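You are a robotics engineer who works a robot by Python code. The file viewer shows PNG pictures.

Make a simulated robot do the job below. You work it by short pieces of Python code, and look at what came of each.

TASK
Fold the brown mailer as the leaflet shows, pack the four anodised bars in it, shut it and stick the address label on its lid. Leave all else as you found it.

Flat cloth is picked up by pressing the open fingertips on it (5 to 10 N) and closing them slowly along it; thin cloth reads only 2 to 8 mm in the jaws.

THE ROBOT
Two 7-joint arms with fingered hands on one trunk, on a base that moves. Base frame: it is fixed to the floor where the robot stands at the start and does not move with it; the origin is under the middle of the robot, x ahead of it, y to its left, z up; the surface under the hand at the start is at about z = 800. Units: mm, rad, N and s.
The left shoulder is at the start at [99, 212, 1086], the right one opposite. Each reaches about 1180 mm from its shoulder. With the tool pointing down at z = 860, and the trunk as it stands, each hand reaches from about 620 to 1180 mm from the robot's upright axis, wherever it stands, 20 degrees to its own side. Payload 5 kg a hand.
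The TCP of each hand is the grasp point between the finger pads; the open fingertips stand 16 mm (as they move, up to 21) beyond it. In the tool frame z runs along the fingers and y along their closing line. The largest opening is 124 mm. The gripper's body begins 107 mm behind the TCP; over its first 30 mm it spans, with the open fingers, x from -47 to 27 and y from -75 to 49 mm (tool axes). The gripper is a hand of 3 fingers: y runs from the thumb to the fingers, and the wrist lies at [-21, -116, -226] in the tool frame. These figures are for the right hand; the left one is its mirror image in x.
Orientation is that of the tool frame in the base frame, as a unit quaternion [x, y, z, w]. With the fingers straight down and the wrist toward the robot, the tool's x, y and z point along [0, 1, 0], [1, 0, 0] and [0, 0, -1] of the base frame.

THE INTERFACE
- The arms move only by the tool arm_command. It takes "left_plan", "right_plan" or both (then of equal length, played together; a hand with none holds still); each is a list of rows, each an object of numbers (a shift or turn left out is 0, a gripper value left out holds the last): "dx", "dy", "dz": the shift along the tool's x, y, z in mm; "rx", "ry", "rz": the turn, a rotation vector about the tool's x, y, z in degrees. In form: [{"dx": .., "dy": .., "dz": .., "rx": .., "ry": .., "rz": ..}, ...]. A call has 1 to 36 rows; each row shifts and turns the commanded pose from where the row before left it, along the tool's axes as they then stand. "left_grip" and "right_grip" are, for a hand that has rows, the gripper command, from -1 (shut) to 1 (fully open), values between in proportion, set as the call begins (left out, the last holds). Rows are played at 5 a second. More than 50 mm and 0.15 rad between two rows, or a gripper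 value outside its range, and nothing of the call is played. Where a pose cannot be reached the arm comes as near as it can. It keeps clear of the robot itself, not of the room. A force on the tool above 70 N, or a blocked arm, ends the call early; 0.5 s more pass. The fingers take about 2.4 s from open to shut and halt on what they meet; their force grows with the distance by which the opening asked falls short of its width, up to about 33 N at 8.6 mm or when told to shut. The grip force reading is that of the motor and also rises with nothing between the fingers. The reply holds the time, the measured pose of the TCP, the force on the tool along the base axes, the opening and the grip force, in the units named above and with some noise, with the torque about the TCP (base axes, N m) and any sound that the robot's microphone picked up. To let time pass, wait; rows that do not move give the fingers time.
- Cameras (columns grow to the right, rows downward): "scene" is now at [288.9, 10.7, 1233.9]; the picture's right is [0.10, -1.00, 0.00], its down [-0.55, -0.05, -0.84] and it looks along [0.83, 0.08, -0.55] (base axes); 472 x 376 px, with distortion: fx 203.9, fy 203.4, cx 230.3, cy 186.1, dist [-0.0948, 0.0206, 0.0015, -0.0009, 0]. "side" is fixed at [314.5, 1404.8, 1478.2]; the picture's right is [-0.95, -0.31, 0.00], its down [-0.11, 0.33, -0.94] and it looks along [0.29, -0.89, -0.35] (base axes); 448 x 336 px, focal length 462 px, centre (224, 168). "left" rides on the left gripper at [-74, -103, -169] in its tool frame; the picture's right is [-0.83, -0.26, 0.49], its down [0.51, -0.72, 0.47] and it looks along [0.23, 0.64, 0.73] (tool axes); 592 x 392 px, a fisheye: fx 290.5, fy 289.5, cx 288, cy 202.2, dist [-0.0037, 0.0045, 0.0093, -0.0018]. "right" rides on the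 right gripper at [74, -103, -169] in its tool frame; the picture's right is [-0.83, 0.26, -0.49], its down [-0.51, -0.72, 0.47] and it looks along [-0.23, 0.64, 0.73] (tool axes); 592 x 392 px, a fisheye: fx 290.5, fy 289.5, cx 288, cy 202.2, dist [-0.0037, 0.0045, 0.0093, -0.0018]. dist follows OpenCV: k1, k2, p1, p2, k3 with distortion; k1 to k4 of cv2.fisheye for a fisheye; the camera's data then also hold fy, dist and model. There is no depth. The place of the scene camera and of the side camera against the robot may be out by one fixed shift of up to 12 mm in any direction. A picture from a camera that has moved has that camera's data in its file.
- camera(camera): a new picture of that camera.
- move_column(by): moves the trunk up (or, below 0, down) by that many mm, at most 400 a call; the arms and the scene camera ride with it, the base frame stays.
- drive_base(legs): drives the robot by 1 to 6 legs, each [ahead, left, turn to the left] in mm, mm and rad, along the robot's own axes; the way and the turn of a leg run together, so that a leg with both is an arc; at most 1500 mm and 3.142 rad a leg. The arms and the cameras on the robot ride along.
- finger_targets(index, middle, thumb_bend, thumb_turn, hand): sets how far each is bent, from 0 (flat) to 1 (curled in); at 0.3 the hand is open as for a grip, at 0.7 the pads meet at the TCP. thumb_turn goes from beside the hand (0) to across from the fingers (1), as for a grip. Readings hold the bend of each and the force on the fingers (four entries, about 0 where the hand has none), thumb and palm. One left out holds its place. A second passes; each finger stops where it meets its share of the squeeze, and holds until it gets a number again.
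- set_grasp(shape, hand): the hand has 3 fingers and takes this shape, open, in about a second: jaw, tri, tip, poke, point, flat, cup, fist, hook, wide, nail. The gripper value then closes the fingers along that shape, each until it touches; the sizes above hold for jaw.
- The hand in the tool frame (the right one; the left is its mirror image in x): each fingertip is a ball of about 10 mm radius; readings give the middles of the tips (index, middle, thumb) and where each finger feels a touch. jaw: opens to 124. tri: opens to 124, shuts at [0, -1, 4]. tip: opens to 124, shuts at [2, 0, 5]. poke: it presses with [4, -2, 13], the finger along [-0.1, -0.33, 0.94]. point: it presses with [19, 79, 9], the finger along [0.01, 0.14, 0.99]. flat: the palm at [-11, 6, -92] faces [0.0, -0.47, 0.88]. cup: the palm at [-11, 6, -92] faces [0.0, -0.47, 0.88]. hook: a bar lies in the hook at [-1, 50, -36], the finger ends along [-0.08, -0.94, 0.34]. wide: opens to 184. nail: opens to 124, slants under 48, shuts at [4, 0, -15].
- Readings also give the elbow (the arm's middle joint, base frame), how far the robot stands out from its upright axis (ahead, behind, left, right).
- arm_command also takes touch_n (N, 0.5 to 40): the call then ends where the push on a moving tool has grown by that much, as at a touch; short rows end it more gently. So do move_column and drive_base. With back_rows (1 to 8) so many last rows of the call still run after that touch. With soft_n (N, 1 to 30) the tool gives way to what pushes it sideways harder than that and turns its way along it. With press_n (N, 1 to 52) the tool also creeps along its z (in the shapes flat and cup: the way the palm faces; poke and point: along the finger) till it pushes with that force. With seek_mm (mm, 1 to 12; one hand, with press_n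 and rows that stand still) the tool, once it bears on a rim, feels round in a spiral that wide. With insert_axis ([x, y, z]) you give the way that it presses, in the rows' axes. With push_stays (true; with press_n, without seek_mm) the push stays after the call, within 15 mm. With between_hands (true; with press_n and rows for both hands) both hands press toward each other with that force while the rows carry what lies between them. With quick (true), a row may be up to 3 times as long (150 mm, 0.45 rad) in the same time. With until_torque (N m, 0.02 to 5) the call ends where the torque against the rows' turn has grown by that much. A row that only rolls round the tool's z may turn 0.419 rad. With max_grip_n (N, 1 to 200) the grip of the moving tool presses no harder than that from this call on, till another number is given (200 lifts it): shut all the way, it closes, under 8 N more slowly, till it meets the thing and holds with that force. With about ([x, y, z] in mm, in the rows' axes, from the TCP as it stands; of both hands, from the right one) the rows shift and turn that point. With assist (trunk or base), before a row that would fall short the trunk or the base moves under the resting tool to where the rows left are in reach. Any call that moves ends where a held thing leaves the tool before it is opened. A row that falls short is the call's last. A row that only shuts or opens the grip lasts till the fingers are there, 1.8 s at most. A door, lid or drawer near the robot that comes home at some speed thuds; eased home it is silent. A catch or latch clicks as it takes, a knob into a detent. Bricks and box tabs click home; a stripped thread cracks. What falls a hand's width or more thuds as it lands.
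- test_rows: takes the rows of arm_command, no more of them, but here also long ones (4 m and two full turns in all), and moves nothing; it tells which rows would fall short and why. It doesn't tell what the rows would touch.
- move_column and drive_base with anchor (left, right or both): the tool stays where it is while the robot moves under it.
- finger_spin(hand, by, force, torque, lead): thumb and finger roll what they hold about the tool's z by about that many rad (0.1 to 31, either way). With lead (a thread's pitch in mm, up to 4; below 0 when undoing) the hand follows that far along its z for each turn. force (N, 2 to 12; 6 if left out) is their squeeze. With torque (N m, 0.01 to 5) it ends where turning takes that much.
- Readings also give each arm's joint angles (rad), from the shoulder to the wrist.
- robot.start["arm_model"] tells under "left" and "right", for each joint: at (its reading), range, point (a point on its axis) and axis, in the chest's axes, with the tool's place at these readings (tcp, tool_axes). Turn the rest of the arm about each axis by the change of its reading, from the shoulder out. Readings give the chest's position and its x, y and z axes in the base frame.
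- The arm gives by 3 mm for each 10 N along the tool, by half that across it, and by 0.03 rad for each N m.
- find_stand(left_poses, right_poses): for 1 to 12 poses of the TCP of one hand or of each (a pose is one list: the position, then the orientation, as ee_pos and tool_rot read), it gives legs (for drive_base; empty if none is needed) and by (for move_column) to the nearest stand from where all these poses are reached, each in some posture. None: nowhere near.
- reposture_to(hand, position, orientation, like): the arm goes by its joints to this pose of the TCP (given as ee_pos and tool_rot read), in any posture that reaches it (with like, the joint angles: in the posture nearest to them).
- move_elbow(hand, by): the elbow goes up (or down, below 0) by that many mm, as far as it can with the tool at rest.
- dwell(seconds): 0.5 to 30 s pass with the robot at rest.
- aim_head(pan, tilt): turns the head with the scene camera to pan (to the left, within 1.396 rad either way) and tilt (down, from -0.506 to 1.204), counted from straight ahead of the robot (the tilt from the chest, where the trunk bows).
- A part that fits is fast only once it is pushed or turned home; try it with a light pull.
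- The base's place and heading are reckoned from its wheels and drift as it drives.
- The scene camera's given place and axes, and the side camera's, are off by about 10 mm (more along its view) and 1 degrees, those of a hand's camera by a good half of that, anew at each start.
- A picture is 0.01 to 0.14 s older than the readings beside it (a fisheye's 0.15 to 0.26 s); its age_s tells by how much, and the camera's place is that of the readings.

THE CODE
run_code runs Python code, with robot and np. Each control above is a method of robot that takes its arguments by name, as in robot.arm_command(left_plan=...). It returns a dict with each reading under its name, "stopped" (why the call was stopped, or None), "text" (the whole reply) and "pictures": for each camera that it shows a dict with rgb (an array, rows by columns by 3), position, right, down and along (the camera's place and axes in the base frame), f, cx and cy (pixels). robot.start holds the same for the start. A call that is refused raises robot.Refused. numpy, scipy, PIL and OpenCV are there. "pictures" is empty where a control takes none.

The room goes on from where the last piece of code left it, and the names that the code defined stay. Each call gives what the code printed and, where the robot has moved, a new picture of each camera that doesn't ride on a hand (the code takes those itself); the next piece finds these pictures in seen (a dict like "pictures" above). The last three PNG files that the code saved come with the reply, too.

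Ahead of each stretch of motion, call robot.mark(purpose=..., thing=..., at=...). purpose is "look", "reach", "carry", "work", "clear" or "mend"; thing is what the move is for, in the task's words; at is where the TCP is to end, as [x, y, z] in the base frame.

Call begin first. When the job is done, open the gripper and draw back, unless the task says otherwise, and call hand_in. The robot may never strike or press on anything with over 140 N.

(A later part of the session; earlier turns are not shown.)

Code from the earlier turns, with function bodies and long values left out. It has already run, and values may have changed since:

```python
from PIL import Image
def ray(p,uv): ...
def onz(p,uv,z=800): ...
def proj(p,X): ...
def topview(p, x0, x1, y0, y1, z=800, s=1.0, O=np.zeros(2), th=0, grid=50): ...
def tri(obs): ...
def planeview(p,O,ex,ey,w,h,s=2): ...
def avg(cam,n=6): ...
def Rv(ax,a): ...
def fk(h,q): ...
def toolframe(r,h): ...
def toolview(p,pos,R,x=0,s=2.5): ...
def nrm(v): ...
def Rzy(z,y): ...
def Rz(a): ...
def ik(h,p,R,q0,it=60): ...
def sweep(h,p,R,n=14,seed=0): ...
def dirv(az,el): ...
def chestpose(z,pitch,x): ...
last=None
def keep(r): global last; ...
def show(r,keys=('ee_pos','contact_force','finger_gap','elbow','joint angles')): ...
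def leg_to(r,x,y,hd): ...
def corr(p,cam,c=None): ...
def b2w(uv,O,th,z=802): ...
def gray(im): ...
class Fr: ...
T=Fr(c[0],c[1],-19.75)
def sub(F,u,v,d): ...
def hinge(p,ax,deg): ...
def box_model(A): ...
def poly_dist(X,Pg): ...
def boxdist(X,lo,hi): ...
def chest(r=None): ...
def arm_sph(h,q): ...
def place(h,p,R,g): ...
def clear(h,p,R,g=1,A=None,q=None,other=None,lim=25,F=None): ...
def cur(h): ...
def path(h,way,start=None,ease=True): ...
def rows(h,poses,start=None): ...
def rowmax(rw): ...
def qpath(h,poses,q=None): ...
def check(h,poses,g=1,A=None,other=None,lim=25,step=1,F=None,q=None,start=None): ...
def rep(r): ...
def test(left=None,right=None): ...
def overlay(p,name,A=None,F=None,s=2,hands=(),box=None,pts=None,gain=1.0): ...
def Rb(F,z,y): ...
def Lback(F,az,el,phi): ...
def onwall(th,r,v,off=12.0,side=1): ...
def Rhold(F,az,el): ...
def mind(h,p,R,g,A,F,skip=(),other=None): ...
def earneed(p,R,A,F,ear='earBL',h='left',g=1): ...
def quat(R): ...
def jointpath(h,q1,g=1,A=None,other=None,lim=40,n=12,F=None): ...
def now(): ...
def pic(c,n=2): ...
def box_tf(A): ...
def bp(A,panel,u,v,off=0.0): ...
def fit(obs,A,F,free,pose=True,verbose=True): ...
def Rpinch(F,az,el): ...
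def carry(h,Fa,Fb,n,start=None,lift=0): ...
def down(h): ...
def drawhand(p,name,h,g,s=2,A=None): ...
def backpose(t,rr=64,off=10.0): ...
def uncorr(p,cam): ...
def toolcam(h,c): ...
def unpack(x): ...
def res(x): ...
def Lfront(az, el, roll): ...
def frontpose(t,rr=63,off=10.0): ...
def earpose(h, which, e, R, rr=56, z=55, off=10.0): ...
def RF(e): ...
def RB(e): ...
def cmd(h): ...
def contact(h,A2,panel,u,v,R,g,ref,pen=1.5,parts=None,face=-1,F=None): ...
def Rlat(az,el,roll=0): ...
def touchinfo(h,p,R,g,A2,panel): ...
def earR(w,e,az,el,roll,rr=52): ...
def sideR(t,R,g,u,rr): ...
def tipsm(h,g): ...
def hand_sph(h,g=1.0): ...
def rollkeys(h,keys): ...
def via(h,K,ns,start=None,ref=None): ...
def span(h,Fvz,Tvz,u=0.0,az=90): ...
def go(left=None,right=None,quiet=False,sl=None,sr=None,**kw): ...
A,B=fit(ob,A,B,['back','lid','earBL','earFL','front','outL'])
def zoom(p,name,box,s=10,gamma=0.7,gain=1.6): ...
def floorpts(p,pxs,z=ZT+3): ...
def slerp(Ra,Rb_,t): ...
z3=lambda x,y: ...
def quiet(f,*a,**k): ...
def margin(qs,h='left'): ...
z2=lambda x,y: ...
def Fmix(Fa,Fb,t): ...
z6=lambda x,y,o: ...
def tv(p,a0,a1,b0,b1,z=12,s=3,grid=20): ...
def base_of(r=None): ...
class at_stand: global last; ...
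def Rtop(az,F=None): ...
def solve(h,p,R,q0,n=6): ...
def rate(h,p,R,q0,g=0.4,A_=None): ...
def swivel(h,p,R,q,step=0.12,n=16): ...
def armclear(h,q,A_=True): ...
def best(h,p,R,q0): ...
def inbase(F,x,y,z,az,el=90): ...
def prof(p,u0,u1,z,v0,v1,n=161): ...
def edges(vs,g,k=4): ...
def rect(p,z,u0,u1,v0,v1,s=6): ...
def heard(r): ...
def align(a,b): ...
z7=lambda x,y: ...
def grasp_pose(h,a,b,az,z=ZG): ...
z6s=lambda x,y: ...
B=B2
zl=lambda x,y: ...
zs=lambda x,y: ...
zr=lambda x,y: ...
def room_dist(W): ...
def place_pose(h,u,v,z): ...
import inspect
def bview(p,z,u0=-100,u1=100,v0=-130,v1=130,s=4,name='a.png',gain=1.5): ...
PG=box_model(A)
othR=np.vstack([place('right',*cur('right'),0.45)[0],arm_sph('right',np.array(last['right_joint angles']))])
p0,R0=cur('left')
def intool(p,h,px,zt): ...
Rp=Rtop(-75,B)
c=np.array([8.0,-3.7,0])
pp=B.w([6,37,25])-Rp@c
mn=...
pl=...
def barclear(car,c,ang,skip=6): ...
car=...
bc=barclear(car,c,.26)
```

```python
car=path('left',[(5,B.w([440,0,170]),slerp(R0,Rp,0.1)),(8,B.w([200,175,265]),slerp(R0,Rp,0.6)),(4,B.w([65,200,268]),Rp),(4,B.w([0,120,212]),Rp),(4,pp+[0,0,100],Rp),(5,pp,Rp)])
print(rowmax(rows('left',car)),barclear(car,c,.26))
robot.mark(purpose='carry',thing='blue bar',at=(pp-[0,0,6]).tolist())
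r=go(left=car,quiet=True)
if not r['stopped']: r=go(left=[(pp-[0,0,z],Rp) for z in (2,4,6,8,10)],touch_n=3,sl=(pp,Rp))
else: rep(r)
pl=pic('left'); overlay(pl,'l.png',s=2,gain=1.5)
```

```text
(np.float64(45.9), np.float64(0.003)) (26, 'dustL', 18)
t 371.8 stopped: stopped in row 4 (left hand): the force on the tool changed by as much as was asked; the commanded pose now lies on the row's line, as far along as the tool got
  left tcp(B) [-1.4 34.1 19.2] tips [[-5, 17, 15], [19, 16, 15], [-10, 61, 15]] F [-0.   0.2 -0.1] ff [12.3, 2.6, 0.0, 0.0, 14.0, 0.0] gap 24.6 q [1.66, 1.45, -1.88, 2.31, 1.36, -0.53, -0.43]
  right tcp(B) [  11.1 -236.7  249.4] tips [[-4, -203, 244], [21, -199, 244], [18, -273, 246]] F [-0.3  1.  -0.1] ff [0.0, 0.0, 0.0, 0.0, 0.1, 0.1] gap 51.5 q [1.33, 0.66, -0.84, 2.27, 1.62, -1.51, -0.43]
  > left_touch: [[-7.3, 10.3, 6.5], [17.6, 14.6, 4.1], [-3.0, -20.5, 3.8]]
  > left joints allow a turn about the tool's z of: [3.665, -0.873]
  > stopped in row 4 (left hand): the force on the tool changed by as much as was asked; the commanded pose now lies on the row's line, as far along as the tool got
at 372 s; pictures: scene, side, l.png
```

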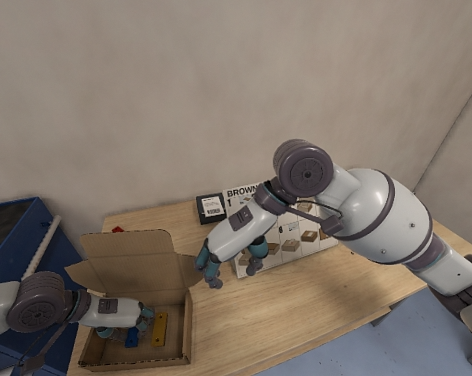

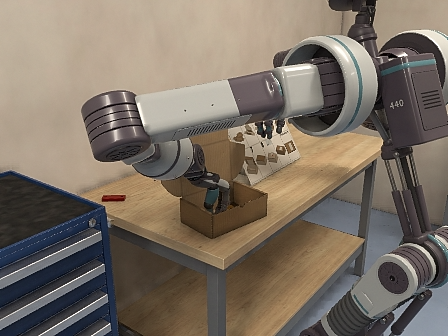

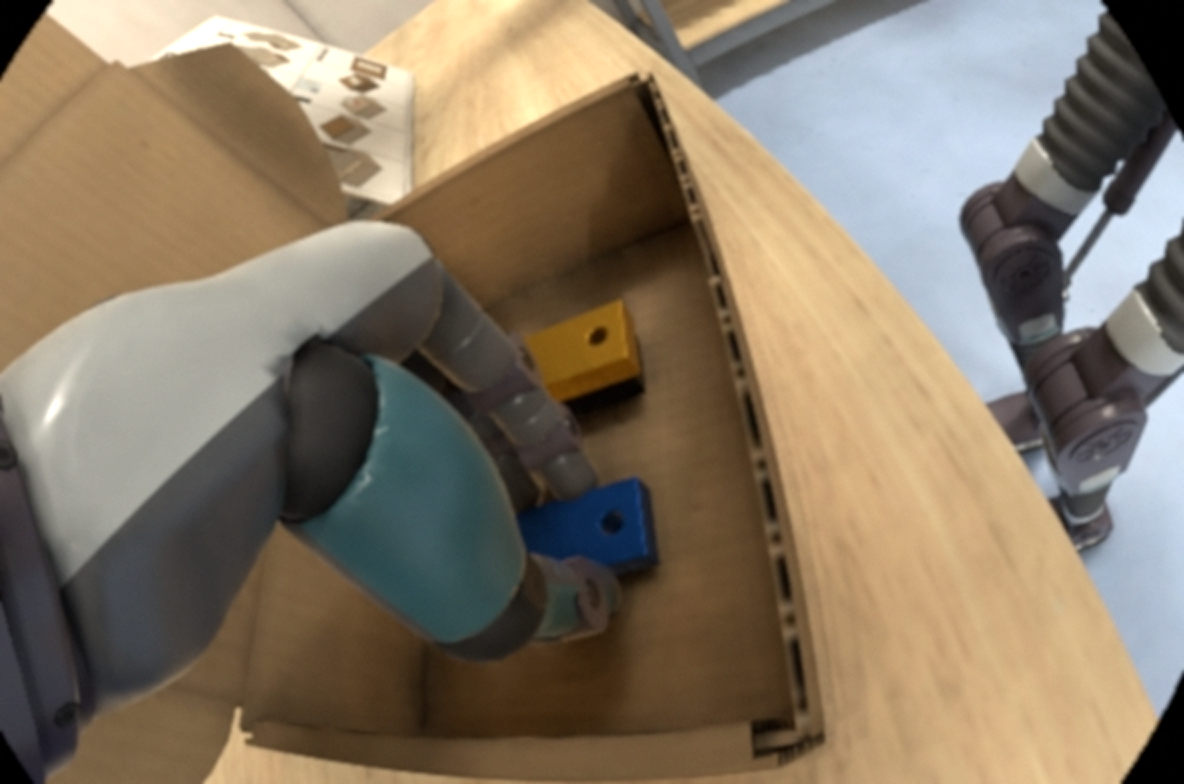

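```python
p0,R0=cur('left')
pg,Rg=grasp_pose('left',571,-88,-50,z=15); print(B.l(pg))
out=[(p0,R0)]*3+path('left',[(4,p0+[0,0,105],None),(4,B.w([5,125,215]),slerp(R0,Rg,0.15)),(3,B.w([75,200,262]),slerp(R0,Rg,0.3)),(4,B.w([200,205,235]),slerp(R0,Rg,0.6)),(7,pg+[0,0,70],Rg)])
qe=check('left',out,52/124,A,othR,lim=25)
check('left',path('left',[(4,pg,Rg)],start=out[-1]),52/124,A,None,lim=45,q=qe,start=out[-1])
print(best('left',pg,Rg,qe)[1])
```

```text
[378.97453907 185.30321715  15.        ]
left 25 rows, max (np.float64(44.6), np.float64(0.051))
   0 ['bench:thb_tip:-3', 'floor:thb_tip:-6', 'earFL:thb:23', 'stripL:thb:18', 'inL:thb:18']  
   1 ['bench:thb_tip:-3', 'floor:thb_tip:-6', 'earFL:thb:23', 'stripL:thb:18', 'inL:thb:18']  
   2 ['bench:thb_tip:-3', 'floor:thb_tip:-6', 'earFL:thb:23', 'stripL:thb:18', 'inL:thb:18']  
   3 ['bench:thb_tip:9', 'floor:thb_tip:6', 'earFL:thb:24', 'stripL:thb:18', 'inL:thb:18']  
   4 ['stripL:thb:21', 'inL:thb:21']  
   6 []  j4 near limit
   7 []  j4 near limit
   8 []  j4 near limit
   9 []  j4 near limit
   12 ['tuck:mid:18']  
   q end [ 1.8   1.16 -1.68  1.49  1.75 -0.67 -0.37] elbow [149. 236. 436.]
left 4 rows, max (np.float64(24.1), np.float64(0.0))
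   1 ['bench:thb_tip:28']  
   2 ['bench:thb_tip:4']  
   3 ['bench:thb_tip:-7']  
   q end [ 1.7   1.12 -1.7   1.42  1.78 -0.57 -0.43] elbow [159. 222. 410.]
nat 85cart best 126cart dz99 el1.4
at 372 s; pictures: none, as the robot has not moved
```

```python
out=[(p0,R0)]*3+path('left',[(4,p0+[0,0,105],None),(4,B.w([3,130,215]),slerp(R0,Rg,0.15)),(3,B.w([75,210,262]),slerp(R0,Rg,0.3)),(4,B.w([200,210,235]),slerp(R0,Rg,0.6)),(7,pg+[0,0,70],Rg)])
print(rowmax(rows('left',out)))
robot.mark(purpose='clear',thing='blue bar',at=(p0+[0,0,105]).tolist())
r=go(left=out[:7],left_grip=52/92-1,quiet=True)
if not r['stopped']:
    robot.mark(purpose='reach',thing='red bar',at=pg.tolist())
    r=go(left=out[7:],sl=out[6])
else: rep(r)
pl=pic('left'); overlay(pl,'l.png',s=2,pts=np.array([T.w([571,-88,12])]))
Image.fromarray(np.array(tv(pl,500,640,-160,-20,z=12,s=4))).save('a.png')
```

```text
(np.float64(44.7), np.float64(0.051))
t 378.9 stopped: None
  left tcp(B) [379.  183.8  85.4] tips [[402, 154, 80], [417, 173, 80], [350, 206, 82]] F [-0.3  0.7 -0.6] ff [0.0, 0.0, 0.1, 0.0, 0.0, 0.0] gap 52.6 q [1.79, 1.17, -1.66, 1.49, 1.74, -0.67, -0.36]
  right tcp(B) [  10.8 -236.5  249.7] tips [[-4, -203, 245], [21, -199, 245], [17, -273, 246]] F [ 0.9 -0.2  0.1] ff [0.0, 0.0, 0.1, 0.1, 0.0, 0.0] gap 51.5 q [1.34, 0.66, -0.84, 2.27, 1.62, -1.52, -0.42]
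  > left joints allow a turn about the tool's z of: [2.618, -3.142]
at 379 s; pictures: scene, side, l.png, a.png
```

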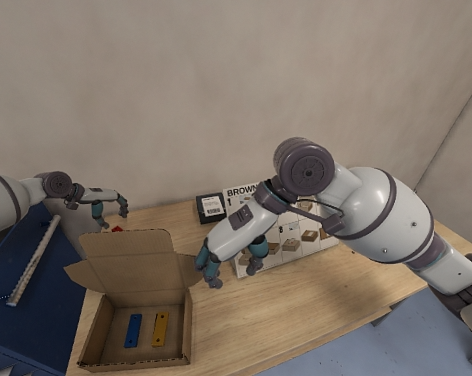

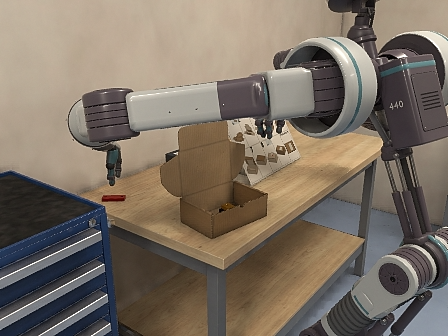

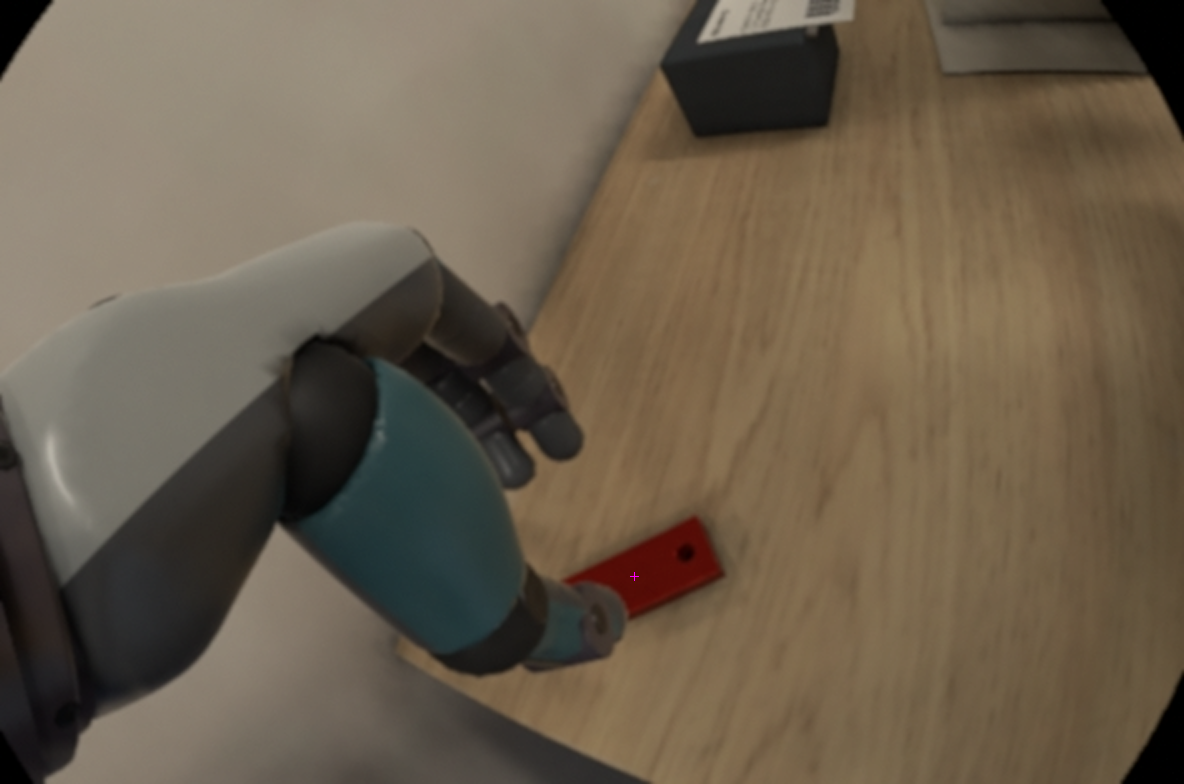

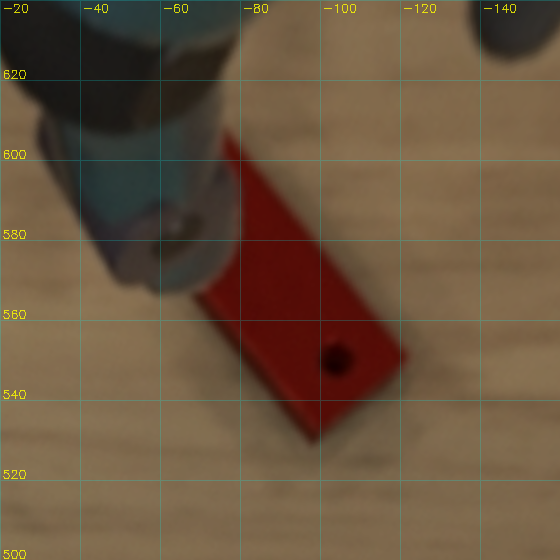

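```python
PLAB4=pl
pg,Rg=grasp_pose('left',572,-86.5,-51,z=21)
robot.mark(purpose='reach',thing='red bar',at=(pg-[0,0,6]).tolist())
r=go(left=path('left',[(4,pg,Rg)]),quiet=True)
r=go(left=[(pg-[0,0,z],Rg) for z in (4,7,9)],touch_n=3,sl=(pg,Rg))
r=keep(robot.arm_command(left_plan=[{}]*8,left_grip=-1,max_grip_n=14,press_n=2.5)); rep(r)
p0,R0=cur('left')
if 18<r['left_finger_gap']<32 and r['left_finger forces'][4]>5:
    robot.mark(purpose='carry',thing='red bar',at=place_pose('left',6,37,31)[0].tolist())
    r=go(left=[(p0+[0,0,z],R0) for z in (6,16,32)])
pl=pic('left'); overlay(pl,'l.png',s=2)
ps=pic('scene'); bview(ps,15)
```

```text
t 381.4 stopped: stopped in row 3 (left hand): the force on the tool changed by as much as was asked; the commanded pose now lies on the row's line, as far along as the tool got
  left tcp(B) [379.7 188.6  16.2] tips [[402, 159, 11], [417, 177, 11], [352, 211, 12]] F [-0.3 -1.2 -0.2] ff [0.0, 0.1, 0.0, 0.0, 0.2, 0.0] gap 52.6 q [1.66, 1.11, -1.66, 1.4, 1.78, -0.58, -0.48]
  right tcp(B) [  11.1 -236.7  249.4] tips [[-4, -203, 244], [21, -199, 244], [18, -273, 246]] F [ 0.9 -0.5 -0.5] ff [0.0, 0.1, 0.0, 0.0, 0.0, 0.1] gap 51.5 q [1.32, 0.66, -0.85, 2.26, 1.62, -1.51, -0.43]
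  > left_touch: [-, -, [-4.8, -42.2, 15.8]]
  > left joints allow a turn about the tool's z of: [2.443, -0.175]
  > stopped in row 3 (left hand): the force on the tool changed by as much as was asked; the commanded pose now lies on the row's line, as far along as the tool got
t 384.9 stopped: None
  left tcp(B) [379.6 188.4  16.1] tips [[389, 169, 11], [406, 187, 11], [360, 204, 13]] F [ 0.  -1.   2.7] ff [8.9, 4.8, 0.0, 0.0, 14.9, 0.0] gap 24.8 q [1.66, 1.11, -1.65, 1.4, 1.78, -0.58, -0.48]
  right tcp(B) [  10.9 -236.8  249.6] tips [[-4, -203, 245], [21, -199, 245], [18, -273, 246]] F [ 0.7 -0.8  0.8] ff [0.1, 0.0, 0.0, 0.0, 0.0, 0.0] gap 51.5 q [1.32, 0.66, -0.85, 2.26, 1.62, -1.51, -0.43]
  > left_mean force: [-0.2, -0.23, 2.32]
  > left_touch: [[-8.1, 13.9, 5.5], [15.8, 12.6, 5.0], [-0.9, -17.7, 4.8]]
  > right_mean force: [0.09, 0.12, -0.14]
  > left joints allow a turn about the tool's z of: [2.443, -0.175]
t 385.8 stopped: None
  left tcp(B) [379.2 188.7  44.8] tips [[391, 169, 40], [406, 187, 40], [359, 205, 42]] F [-0.3  0.3 -0.3] ff [8.5, 4.4, 0.0, 0.1, 13.0, 0.0] gap 24.3 q [1.69, 1.14, -1.64, 1.44, 1.76, -0.62, -0.44]
  right tcp(B) [  10.9 -236.7  249.6] tips [[-4, -203, 245], [21, -199, 245], [18, -273, 246]] F [-0.6  0.  -0.3] ff [0.0, 0.0, 0.1, 0.0, 0.1, 0.0] gap 51.5 q [1.32, 0.66, -0.85, 2.26, 1.62, -1.51, -0.43]
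  > left_touch: [[-8.0, 13.5, 4.6], [15.9, 12.9, 5.2], [0.2, -17.4, 3.8]]
  > left joints allow a turn about the tool's z of: [2.443, -3.316]
at 386 s; pictures: scene, side, l.png, a.png
```

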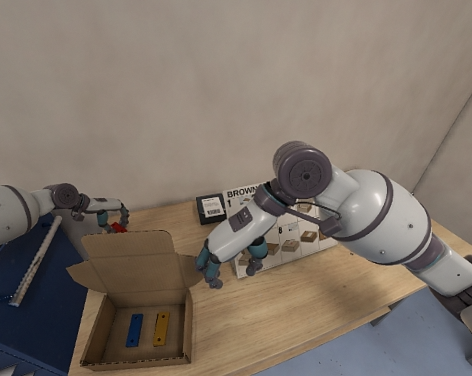

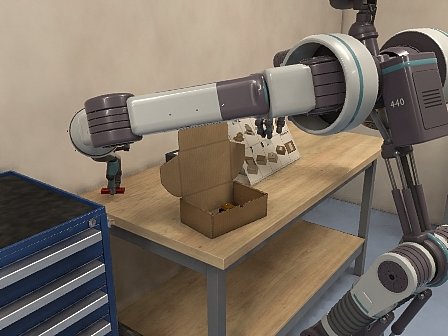

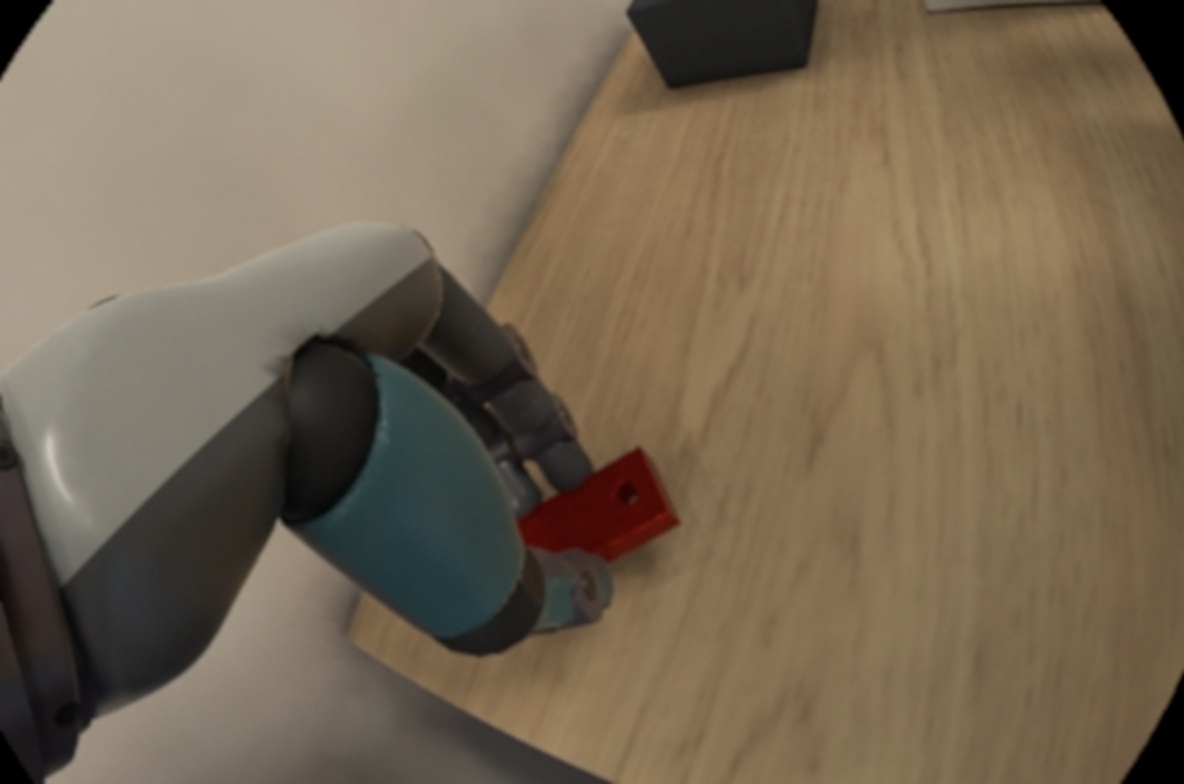

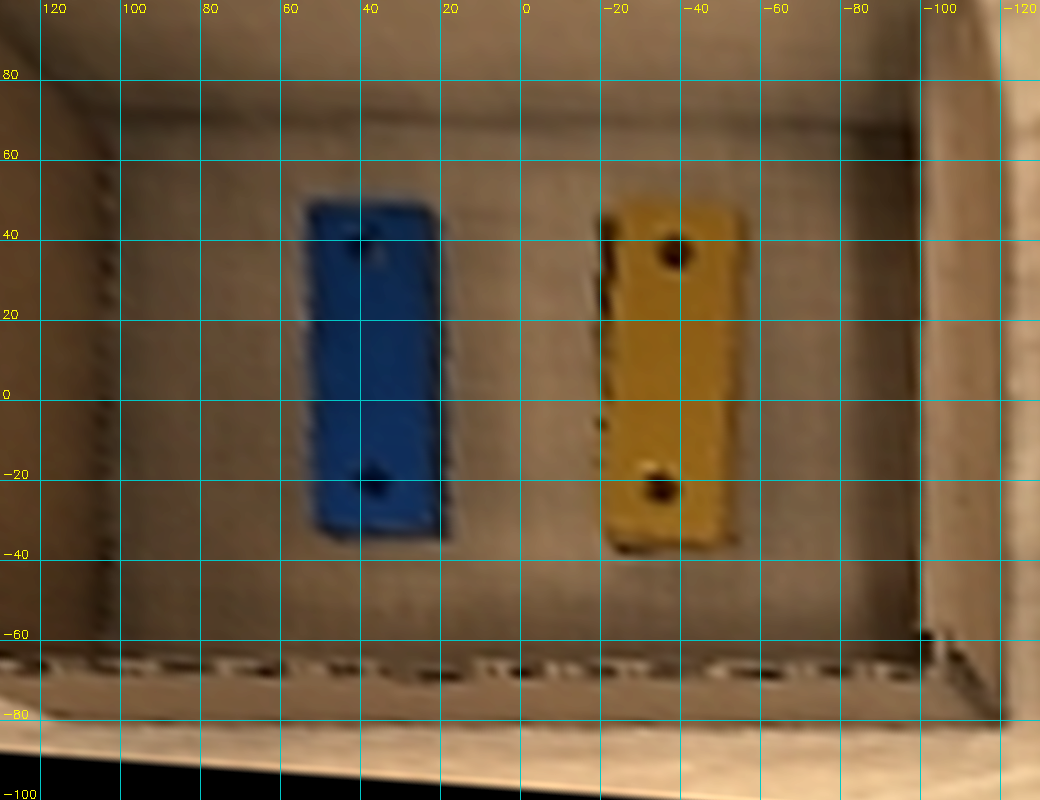

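```python
p0,R0=cur('left')
hl=intool(pl,'left',(627/2-0.25,492/2-0.25),3.0); c=hl+np.array([29,-0.8,-3.0]); print(hl,c)
Rp=Rtop(-89,B); pp=B.w([7,37,36])-Rp@c
car=path('left',[(6,B.w([250,205,215]),slerp(R0,Rp,0.4)),(5,B.w([65,205,268]),slerp(R0,Rp,0.9)),(4,B.w([0,120,212]),Rp),(4,pp+[0,0,90],Rp),(5,pp,Rp)])
qe=check('left',car,28/124,A,othR,lim=20); bc=barclear(car,c,0); print(bc,max(q[3] for q,e in qpath('left',car)))
if bc[0]>18 and rowmax(rows('left',car))[0]<50:
    robot.mark(purpose='carry',thing='red bar',at=(pp-[0,0,5]).tolist())
    r=go(left=car,quiet=True)
    if not r['stopped']: r=go(left=[(pp-[0,0,z],Rp) for z in (2,4,6,8,10)],touch_n=3,sl=(pp,Rp))
    else: rep(r)
    pl=pic('left'); overlay(pl,'l.png',s=2,gain=1.5)
```

```text
[-27.9  -2.2   2.8] [ 1.1 -3.  -0.2]
left 24 rows, max (np.float64(47.6), np.float64(0.102))
   22 ['floor:thb_tip:17']  
   23 ['bench:thb_tip:14', 'floor:thb_tip:11']  
   q end [ 1.6   1.42 -1.76  2.25  1.66 -0.68 -0.84] elbow [ 45. 313. 439.]
(32, 'dustL', 12) 2.3527324677548425
t 392.9 stopped: stopped in row 5 (left hand): the force on the tool changed by as much as was asked; the commanded pose now lies on the row's line, as far along as the tool got
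  left tcp(B) [ 7.5 34.3 29.6] tips [[0, 14, 25], [23, 13, 26], [6, 60, 27]] F [0.6 0.2 0.6] ff [8.8, 4.9, 0.0, 0.0, 13.5, 0.0] gap 25.2 q [1.64, 1.41, -1.8, 2.25, 1.67, -0.67, -0.84]
  right tcp(B) [  11.2 -236.6  249.4] tips [[-4, -203, 244], [21, -199, 244], [18, -273, 246]] F [-0.3  0.1  0.6] ff [0.0, 0.1, 0.0, 0.0, 0.0, 0.0] gap 51.5 q [1.32, 0.66, -0.84, 2.26, 1.62, -1.51, -0.43]
  > left_touch: [[-7.8, 13.9, 5.0], [15.4, 12.9, 3.5], [-0.3, -17.0, 3.3]]
  > left joints allow a turn about the tool's z of: [3.316, -1.047]
  > stopped in row 5 (left hand): the force on the tool changed by as much as was asked; the commanded pose now lies on the row's line, as far along as the tool got
at 393 s; pictures: scene, side, l.png
```

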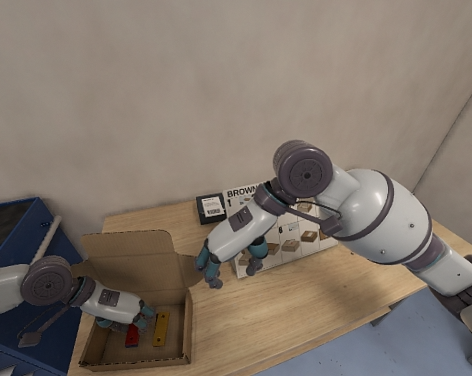

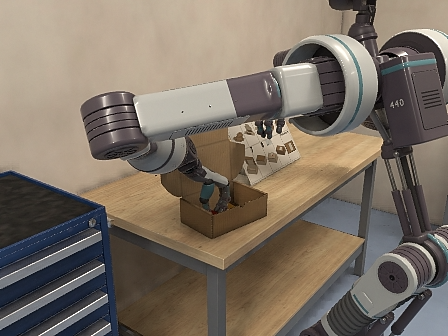

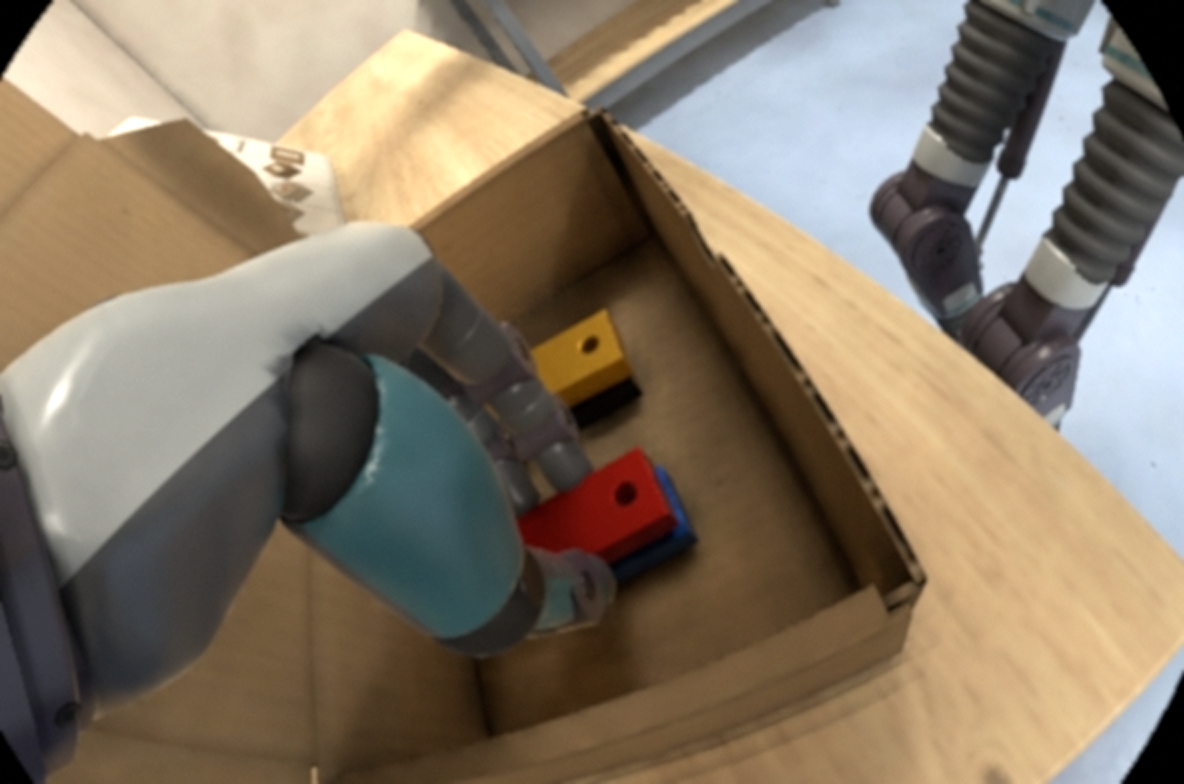

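```python
np.set_printoptions(suppress=True,linewidth=150)
for g in (0.03,45/124):
    S_,nm=hand_sph('right',g); print(g); print([(n,np.round(s).astype(int).tolist()) for n,s in zip(nm,S_)])
cp,cR=chest()
for h in ('left','right'):
    pts=fk(h,np.array(last[h+'_joint angles']))[2]@cR.T+cp; print(h,np.round(B.l(pts)).tolist())
print(np.round(bp(A,'lid',159,0)),np.round(bp(A,'lid',307,0)),np.round(bp(A,'tuck',383,0)))
overlay(ps,'s.png',A,s=4,box=(50,210,230,376),gain=1.3)
pr=pic('right'); overlay(pr,'r.png',A,s=2,gain=1.2)
```

```text
), (np.str_('idx'), [8, 26, -10, 12]), (np.str_('idx'), [8, 19, -2, 11]), (np.str_('idx_tip'), [8, 12, 5, 10]), (np.str_('mid'), [-18, 45, -92, 13]), (np.str_('mid'), [-18, 45, -83, 13]), (np.str_('mid'), [-18, 44, -74, 13]), (np.str_('mid'), [-18, 44, -65, 13]), (np.str_('mid'), [-17, 44, -56, 13]), (np.str_('mid'), [-17, 43, -47, 13]), (np.str_('mid'), [-17, 43, -38, 13]), (np.str_('mid'), [-17, 39, -31, 13]), (np.str_('mid'), [-16, 34, -24, 12]), (np.str_('mid'), [-16, 30, -17, 12]), (np.str_('mid'), [-16, 26, -10, 12]), (np.str_('mid'), [-16, 19, -2, 11]), (np.str_('mid_tip'), [-16, 12, 5, 10]), (np.str_('thb'), [5, -35, -120, 22]), (np.str_('thb'), [5, -35, -111, 21]), (np.str_('thb'), [4, -35, -102, 20]), (np.str_('thb'), [4, -35, -93, 19]), (np.str_('thb'), [3, -35, -85, 19]), (np.str_('thb'), [3, -35, -76, 18]), (np.str_('thb'), [2, -36, -67, 17]), (np.str_('thb'), [2, -36, -58, 16]), (np.str_('thb'), [2, -33, -49, 15]), (np.str_('thb'), [1, -31, -39, 14]), (np.str_('thb'), [0, -29, -29, 14]), (np.str_('thb'), [0, -26, -20, 13]), (np.str_('thb'), [0, -22, -12, 12]), (np.str_('thb'), [0, -17, -4, 11]), (np.str_('thb_tip'), [0, -13, 4, 10]), (np.str_('palm'), [-21, -55, -143, 17]), (np.str_('palm'), [-21, -48, -139, 17]), (np.str_('palm'),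 [-21, -40, -135, 17]), (np.str_('palm'), [-21, -33, -132, 17]), (np.str_('palm'), [-21, -26, -128, 16]), (np.str_('palm'), [-21, -18, -124, 16]), (np.str_('palm'), [-21, -11, -120, 16]), (np.str_('palm'), [-21, -4, -117, 16]), (np.str_('palm'), [-21, 3, -113, 16]), (np.str_('palm'), [-21, 11, -109, 16]), (np.str_('palm'), [-21, 18, -105, 15]), (np.str_('palm'), [-21, 25, -102, 15]), (np.str_('palm'), [-21, 33, -98, 15]), (np.str_('palm'), [-21, 40, -94, 15]), (np.str_('palm'), [-3, -55, -143, 17]), (np.str_('palm'), [-3, -48, -139, 17]), (np.str_('palm'), [-3, -40, -135, 17]), (np.str_('palm'), [-3, -33, -132, 17]), (np.str_('palm'), [-3, -26, -128, 16]), (np.str_('palm'), [-3, -18, -124, 16]), (np.str_('palm'), [-3, -11, -120, 16]), (np.str_('palm'), [-3, -4, -117, 16]), (np.str_('palm'), [-3, 3, -113, 16]), (np.str_('palm'), [-3, 11, -109, 16]), (np.str_('palm'), [-3, 18, -105, 15]), (np.str_('palm'), [-3, 25, -102, 15]), (np.str_('palm'), [-3, 33, -98, 15]), (np.str_('palm'), [-3, 40, -94, 15]), (np.str_('palm'), [15, -55, -143, 17]), (np.str_('palm'), [15, -48, -139, 17]), (np.str_('palm'), [15, -40, -135, 17]), (np.str_('palm'), [15, -33, -132, 17]), (np.str_('palm'), [15, -26, -128, 16]), (np.str_('palm'), [15, -18, -124, 16]), (np.str_('palm'), [15, -11, -120, 16]), (np.str_('palm'), [15, -4, -117, 16]), (np.str_('palm'), [15, 3, -113, 16]), (np.str_('palm'), [15, 11, -109, 16]), (np.str_('palm'), [15, 18, -105, 15]), (np.str_('palm'), [15, 25, -102, 15]), (np.str_('palm'), [15, 33, -98, 15]), (np.str_('palm'), [15, 40, -94, 15]), (np.str_('wrist'), [-21, -70, -165, 34]), (np.str_('wrist'), [-21, -75, -172, 37]), (np.str_('wrist'), [-21, -80, -179, 39]), (np.str_('wrist'), [-21, -85, -185, 42]), (np.str_('wrist'), [-21, -90, -192, 45]), (np.str_('wrist'), [-21, -96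, -199, 47]), (np.str_('wrist'), [-21, -101, -206, 50]), (np.str_('wrist'), [-21, -106, -212, 53]), (np.str_('wrist'), [-21, -111, -219, 55]), (np.str_('wrist'), [-21, -116, -226, 58]), (np.str_('cam'), [20, -85, -175, 14]), (np.str_('cam'), [27, -89, -176, 16]), (np.str_('cam'), [35, -92, -177, 17]), (np.str_('cam'), [42, -96, -178, 19]), (np.str_('cam'), [50, -100, -179, 20]), (np.str_('cam'), [57, -104, -180, 22]), (np.str_('cam'), [64, -108, -181, 23]), (np.str_('cam'), [72, -111, -182, 23]), (np.str_('cam'), [79, -115, -183, 23]), (np.str_('thb_tip'), [0, -9, 11, 8])]
0.3629032258064516
[(np.str_('idx'), [14, 45, -92, 13]), (np.str_('idx'), [14, 47, -83, 13]), (np.str_('idx'), [13, 48, -75, 13]), (np.str_('idx'), [13, 50, -66, 13]), (np.str_('idx'), [12, 52, -58, 13]), (np.str_('idx'), [12, 53, -49, 13]), (np.str_('idx'), [11, 55, -40, 13]), (np.str_('idx'), [10, 51, -29, 12]), (np.str_('idx'), [9, 48, -19, 12]), (np.str_('idx'), [8, 44, -9, 12]), (np.str_('idx'), [8, 38, -1, 11]), (np.str_('idx_tip'), [8, 32, 8, 10]), (np.str_('mid'), [-18, 45, -92, 13]), (np.str_('mid'), [-18, 47, -83, 13]), (np.str_('mid'), [-18, 48, -75, 13]), (np.str_('mid'), [-18, 50, -66, 13]), (np.str_('mid'), [-17, 52, -58, 13]), (np.str_('mid'), [-17, 53, -49, 13]), (np.str_('mid'), [-17, 55, -40, 13]), (np.str_('mid'), [-17, 51, -29, 12]), (np.str_('mid'), [-16, 48, -19, 12]), (np.str_('mid'), [-16, 44, -9, 12]), (np.str_('mid'), [-16, 38, -1, 11]), (np.str_('mid_tip'), [-16, 32, 8, 10]), (np.str_('thb'), [5, -35, -120, 22]), (np.str_('thb'), [5, -36, -111, 21]), (np.str_('thb'), [4, -37, -103, 20]), (np.str_('thb'), [4, -38, -94, 19]), (np.str_('thb'), [3, -39, -85, 19]), (np.str_('thb'), [3, -40, -77, 18]), (np.str_('thb'), [2, -41, -68, 17]), (np.str_('thb'), [2, -42, -59, 16]), (np.str_('thb'),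 [2, -42, -50, 15]), (np.str_('thb'), [1, -41, -40, 14]), (np.str_('thb'), [0, -40, -30, 14]), (np.str_('thb'), [0, -40, -20, 13]), (np.str_('thb'), [0, -37, -11, 12]), (np.str_('thb'), [0, -35, -3, 11]), (np.str_('thb_tip'), [0, -33, 6, 10]), (np.str_('palm'), [-21, -55, -143, 17]), (np.str_('palm'), [-21, -48, -139, 17]), (np.str_('palm'), [-21, -40, -135, 17]), (np.str_('palm'), [-21, -33, -132, 17]), (np.str_('palm'), [-21, -26, -128, 16]), (np.str_('palm'), [-21, -18, -124, 16]), (np.str_('palm'), [-21, -11, -120, 16]), (np.str_('palm'), [-21, -4, -117, 16]), (np.str_('palm'), [-21, 3, -113, 16]), (np.str_('palm'), [-21, 11, -109, 16]), (np.str_('palm'), [-21, 18, -105, 15]), (np.str_('palm'), [-21, 25, -102, 15]), (np.str_('palm'), [-21, 33, -98, 15]), (np.str_('palm'), [-21, 40, -94, 15]), (np.str_('palm'), [-3, -55, -143, 17]), (np.str_('palm'), [-3, -48, -139, 17]), (np.str_('palm'), [-3, -40, -135, 17]), (np.str_('palm'), [-3, -33, -132, 17]), (np.str_('palm'), [-3, -26, -128, 16]), (np.str_('palm'), [-3, -18, -124, 16]), (np.str_('palm'), [-3, -11, -120, 16]), (np.str_('palm'), [-3, -4, -117, 16]), (np.str_('palm'), [-3, 3, -113, 16]), (np.str_('palm'), [-3, 11, -109, 16]), (np.str_('palm'), [-3, 18, -105, 15]), (np.str_('palm'), [-3, 25, -102, 15]), (np.str_('palm'), [-3, 33, -98, 15]), (np.str_('palm'), [-3, 40, -94, 15]), (np.str_('palm'), [15, -55, -143, 17]), (np.str_('palm'), [15, -48, -139, 17]), (np.str_('palm'), [15, -40, -135, 17]), (np.str_('palm'), [15, -33, -132, 17]), (np.str_('palm'), [15, -26, -128, 16]), (np.str_('palm'), [15, -18, -124, 16]), (np.str_('palm'), [15, -11, -120, 16]), (np.str_('palm'), [15, -4, -117, 16]), (np.str_('palm'), [15, 3, -113, 16]), (np.str_('palm'), [15, 11, -109, 16]), (np.str_('palm'), [15, 18, -105, 15]), (np.str_('palm'),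 [15, 25, -102, 15]), (np.str_('palm'), [15, 33, -98, 15]), (np.str_('palm'), [15, 40, -94, 15]), (np.str_('wrist'), [-21, -70, -165, 34]), (np.str_('wrist'), [-21, -75, -172, 37]), (np.str_('wrist'), [-21, -80, -179, 39]), (np.str_('wrist'), [-21, -85, -185, 42]), (np.str_('wrist'), [-21, -90, -192, 45]), (np.str_('wrist'), [-21, -96, -199, 47]), (np.str_('wrist'), [-21, -101, -206, 50]), (np.str_('wrist'), [-21, -106, -212, 53]), (np.str_('wrist'), [-21, -111, -219, 55]), (np.str_('wrist'), [-21, -116, -226, 58]), (np.str_('cam'), [20, -85, -175, 14]), (np.str_('cam'), [27, -89, -176, 16]), (np.str_('cam'), [35, -92, -177, 17]), (np.str_('cam'), [42, -96, -178, 19]), (np.str_('cam'), [50, -100, -179, 20]), (np.str_('cam'), [57, -104, -180, 22]), (np.str_('cam'), [64, -108, -181, 23]), (np.str_('cam'), [72, -111, -182, 23]), (np.str_('cam'), [79, -115, -183, 23]), (np.str_('thb_tip'), [0, -31, 14, 8])]
left [[-366.0, -58.0, 481.0], [-357.0, 26.0, 481.0], [-321.0, 164.0, 474.0], [-208.0, 479.0, 437.0], [-115.0, 389.0, 370.0], [27.0, 151.0, 255.0], [28.0, 118.0, 211.0]]
right [[-394.0, -312.0, 481.0], [-403.0, -395.0, 481.0], [-322.0, -493.0, 413.0], [-105.0, -701.0, 262.0], [-32.0, -592.0, 325.0], [51.0, -346.0, 474.0], [46.0, -313.0, 430.0]]
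[81.  0. 83.] [ 95.   0. 230.] [101.   0. 306.]
at 393 s; pictures: s.png, r.png
```

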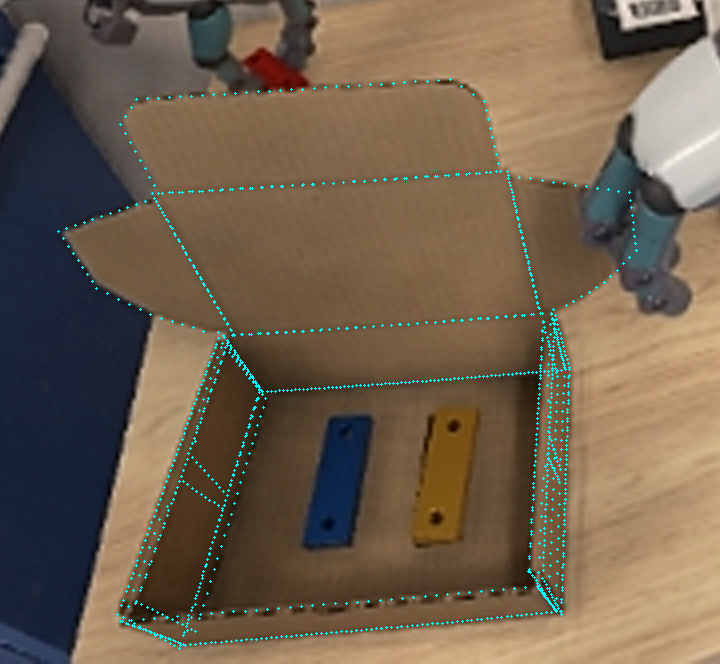

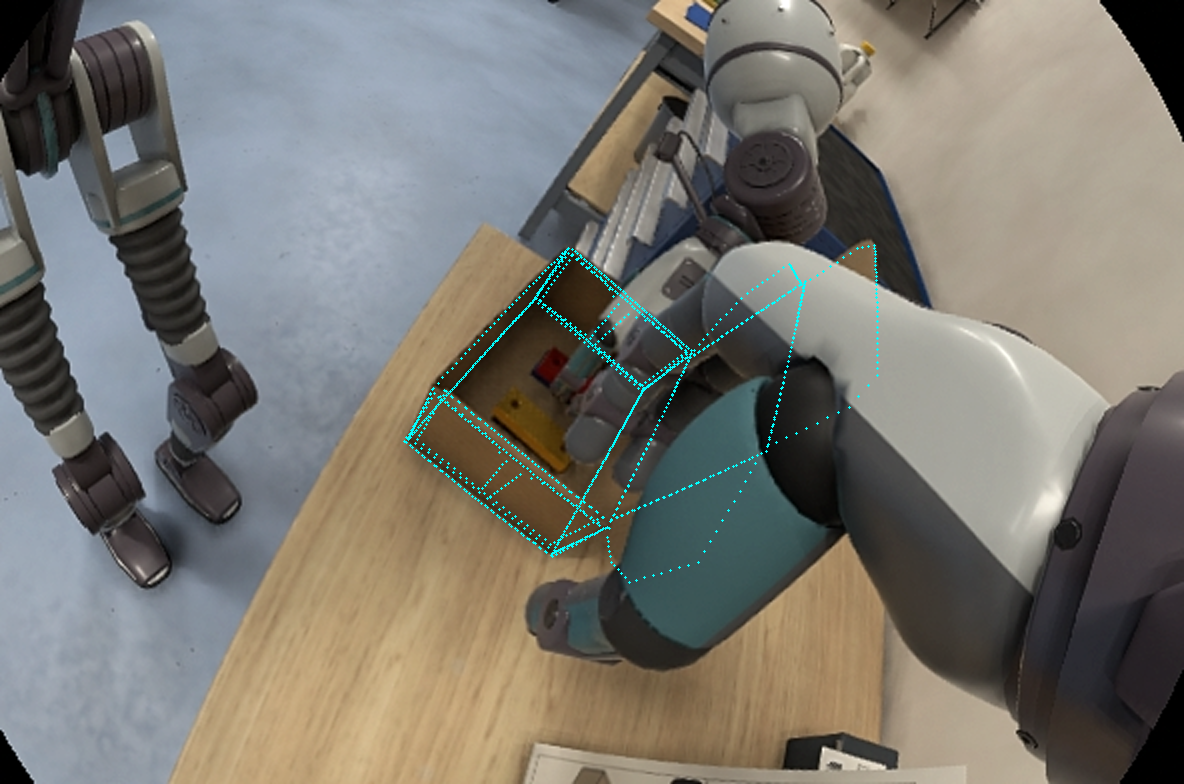

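```python
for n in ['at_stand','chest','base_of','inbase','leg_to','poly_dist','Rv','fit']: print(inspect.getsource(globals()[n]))
MIR=np.diag([1,-1,1]); MX=np.diag([-1,1,1])
def mir(p,R): 
    "right-hand pose in B -> left-hand pose in B"
    return MIR@p, MIR@R@MX
def toW(pb,Rb_): return B.w(pb),B.R@Rb_
def sph_d(h,pb,Rb_,g,A2,panels):
    S_,nm=hand_sph(h,g); S_=S_[:-1]; nm=nm[:-1]; X=S_[:,:3]@Rb_.T+pb; P=box_model(A2); o={}
    for k in panels:
        d=poly_dist(X,P[k])-S_[:,3]-1.5
        for part in ('idx','mid','thb','palm','wrist','cam'):
            m=np.array([x.startswith(part) for x in nm]); o[k,part]=d[m].min()
    return o
def scis(th,psi,lam,g,d,s=108,A0=None):
    A2=dict(A0 or A,dustR=th,dustL=th); M=box_tf(A2); Ml=M['lid']; es,n=Ml[:3,0],Ml[:3,2]; v=np.array([0,1.,0])
    z=-es*np.cos(np.radians(lam))-n*np.sin(np.radians(lam)); y=-n*np.cos(np.radians(psi))+v*np.sin(np.radians(psi))
    R=Rzy(z,y); tip=tipsm('right',g)[2]; X=bp(A2,'dustR',159+s,-108-d); nn=-M['dustR'][:3,2]
    for off in np.arange(30,0,-0.25):
        p=X+nn*off-R@tip
        if sph_d('right',p,R,g,A2,['dustR'])['dustR','thb']<=0: break
    return p,R,A2,off
g=42/124
for th,psi,lam,d in ((0,124,14,42),(15,112,15,48),(30,101,16,52),(45,92,17,54),(60,84,18,55),(80,77,18,54),(100,72,18,52)):
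    p,R,A2,off=scis(th,psi,lam,g,d); o=sph_d('right',p,R,g,A2,['lid','tuck','dustR'])
    S_,nm=hand_sph('right',g); X=S_[:,:3]@R.T+p
    print(th,np.round(p),off,{k[0]+':'+k[1]:round(x) for k,x in o.items() if x<15},'inner',round((X[:,1]+S_[:,3]).max()),np.round(tipsm('right',g)@R.T+p).tolist())
```

```text
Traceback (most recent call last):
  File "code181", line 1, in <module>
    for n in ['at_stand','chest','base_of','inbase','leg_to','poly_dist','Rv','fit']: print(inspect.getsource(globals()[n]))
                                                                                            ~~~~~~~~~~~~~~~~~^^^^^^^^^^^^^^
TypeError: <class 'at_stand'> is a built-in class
at 393 s; pictures: none, as the robot has not moved
```

```python
MIR=np.diag([1,-1,1]); MX=np.diag([-1,1,1])
def mir(p,R): 
    "right-hand pose in B -> left-hand pose in B"
    return MIR@p, MIR@R@MX
def toW(pb,Rb_): return B.w(pb),B.R@Rb_
def sph_d(h,pb,Rb_,g,A2,panels):
    S_,nm=hand_sph(h,g); S_=S_[:-1]; nm=nm[:-1]; X=S_[:,:3]@Rb_.T+pb; P=box_model(A2); o={}
    for k in panels:
        d=poly_dist(X,P[k])-S_[:,3]-1.5
        for part in ('idx','mid','thb','palm','wrist','cam'):
            m=np.array([x.startswith(part) for x in nm]); o[k,part]=d[m].min()
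    return o
def scis(th,psi,lam,g,d,s=108,A0=None):
    A2=dict(A0 or A,dustR=th,dustL=th); M=box_tf(A2); Ml=M['lid']; es,n=Ml[:3,0],Ml[:3,2]; v=np.array([0,1.,0])
    z=-es*np.cos(np.radians(lam))-n*np.sin(np.radians(lam)); y=-n*np.cos(np.radians(psi))+v*np.sin(np.radians(psi))
    R=Rzy(z,y); tip=tipsm('right',g)[2]; X=bp(A2,'dustR',159+s,-108-d); nn=-M['dustR'][:3,2]
    for off in np.arange(30,0,-0.25):
        p=X+nn*off-R@tip
        if sph_d('right',p,R,g,A2,['dustR'])['dustR','thb']<=0: break
    return p,R,A2,off
g=42/124
for th,psi,lam,d in ((0,124,14,42),(15,112,15,48),(30,101,16,52),(45,92,17,54),(60,84,18,55),(80,77,18,54),(100,72,18,52)):
    p,R,A2,off=scis(th,psi,lam,g,d); o=sph_d('right',p,R,g,A2,['lid','tuck','dustR'])
    S_,nm=hand_sph('right',g); X=S_[:,:3]@R.T+p
    print(th,np.round(p),off,{k[0]+':'+k[1]:round(x) for k,x in o.items() if x<15},'inner',round((X[:,1]+S_[:,3]).max()),np.round(tipsm('right',g)@R.T+p).tolist())
```

```text
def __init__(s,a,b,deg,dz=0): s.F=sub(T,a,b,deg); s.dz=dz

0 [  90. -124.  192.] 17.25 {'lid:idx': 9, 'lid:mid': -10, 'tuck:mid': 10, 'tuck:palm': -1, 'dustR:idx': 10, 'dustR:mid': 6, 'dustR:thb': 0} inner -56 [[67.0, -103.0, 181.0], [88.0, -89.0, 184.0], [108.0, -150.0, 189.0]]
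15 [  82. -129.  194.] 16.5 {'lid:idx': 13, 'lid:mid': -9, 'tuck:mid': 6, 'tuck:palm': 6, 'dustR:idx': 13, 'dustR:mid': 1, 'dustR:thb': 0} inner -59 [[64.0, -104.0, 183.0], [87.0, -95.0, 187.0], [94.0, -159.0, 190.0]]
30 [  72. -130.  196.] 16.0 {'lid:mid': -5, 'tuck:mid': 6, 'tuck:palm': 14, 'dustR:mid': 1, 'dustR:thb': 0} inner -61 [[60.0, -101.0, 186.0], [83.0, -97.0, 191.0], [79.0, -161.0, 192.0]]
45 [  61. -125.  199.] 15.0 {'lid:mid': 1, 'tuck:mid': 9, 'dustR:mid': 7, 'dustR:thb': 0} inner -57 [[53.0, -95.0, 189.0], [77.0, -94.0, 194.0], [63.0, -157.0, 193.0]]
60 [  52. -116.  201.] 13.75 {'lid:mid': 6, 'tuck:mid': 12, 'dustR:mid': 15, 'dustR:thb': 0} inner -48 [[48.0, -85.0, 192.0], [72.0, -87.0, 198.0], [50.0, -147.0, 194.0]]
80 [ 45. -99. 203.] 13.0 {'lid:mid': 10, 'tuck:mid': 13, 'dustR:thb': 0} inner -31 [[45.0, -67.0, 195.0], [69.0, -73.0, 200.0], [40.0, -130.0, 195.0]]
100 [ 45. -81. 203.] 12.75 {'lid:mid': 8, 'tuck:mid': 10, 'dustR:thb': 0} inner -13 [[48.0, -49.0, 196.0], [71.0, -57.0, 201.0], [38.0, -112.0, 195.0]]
at 393 s; pictures: none, as the robot has not moved
```

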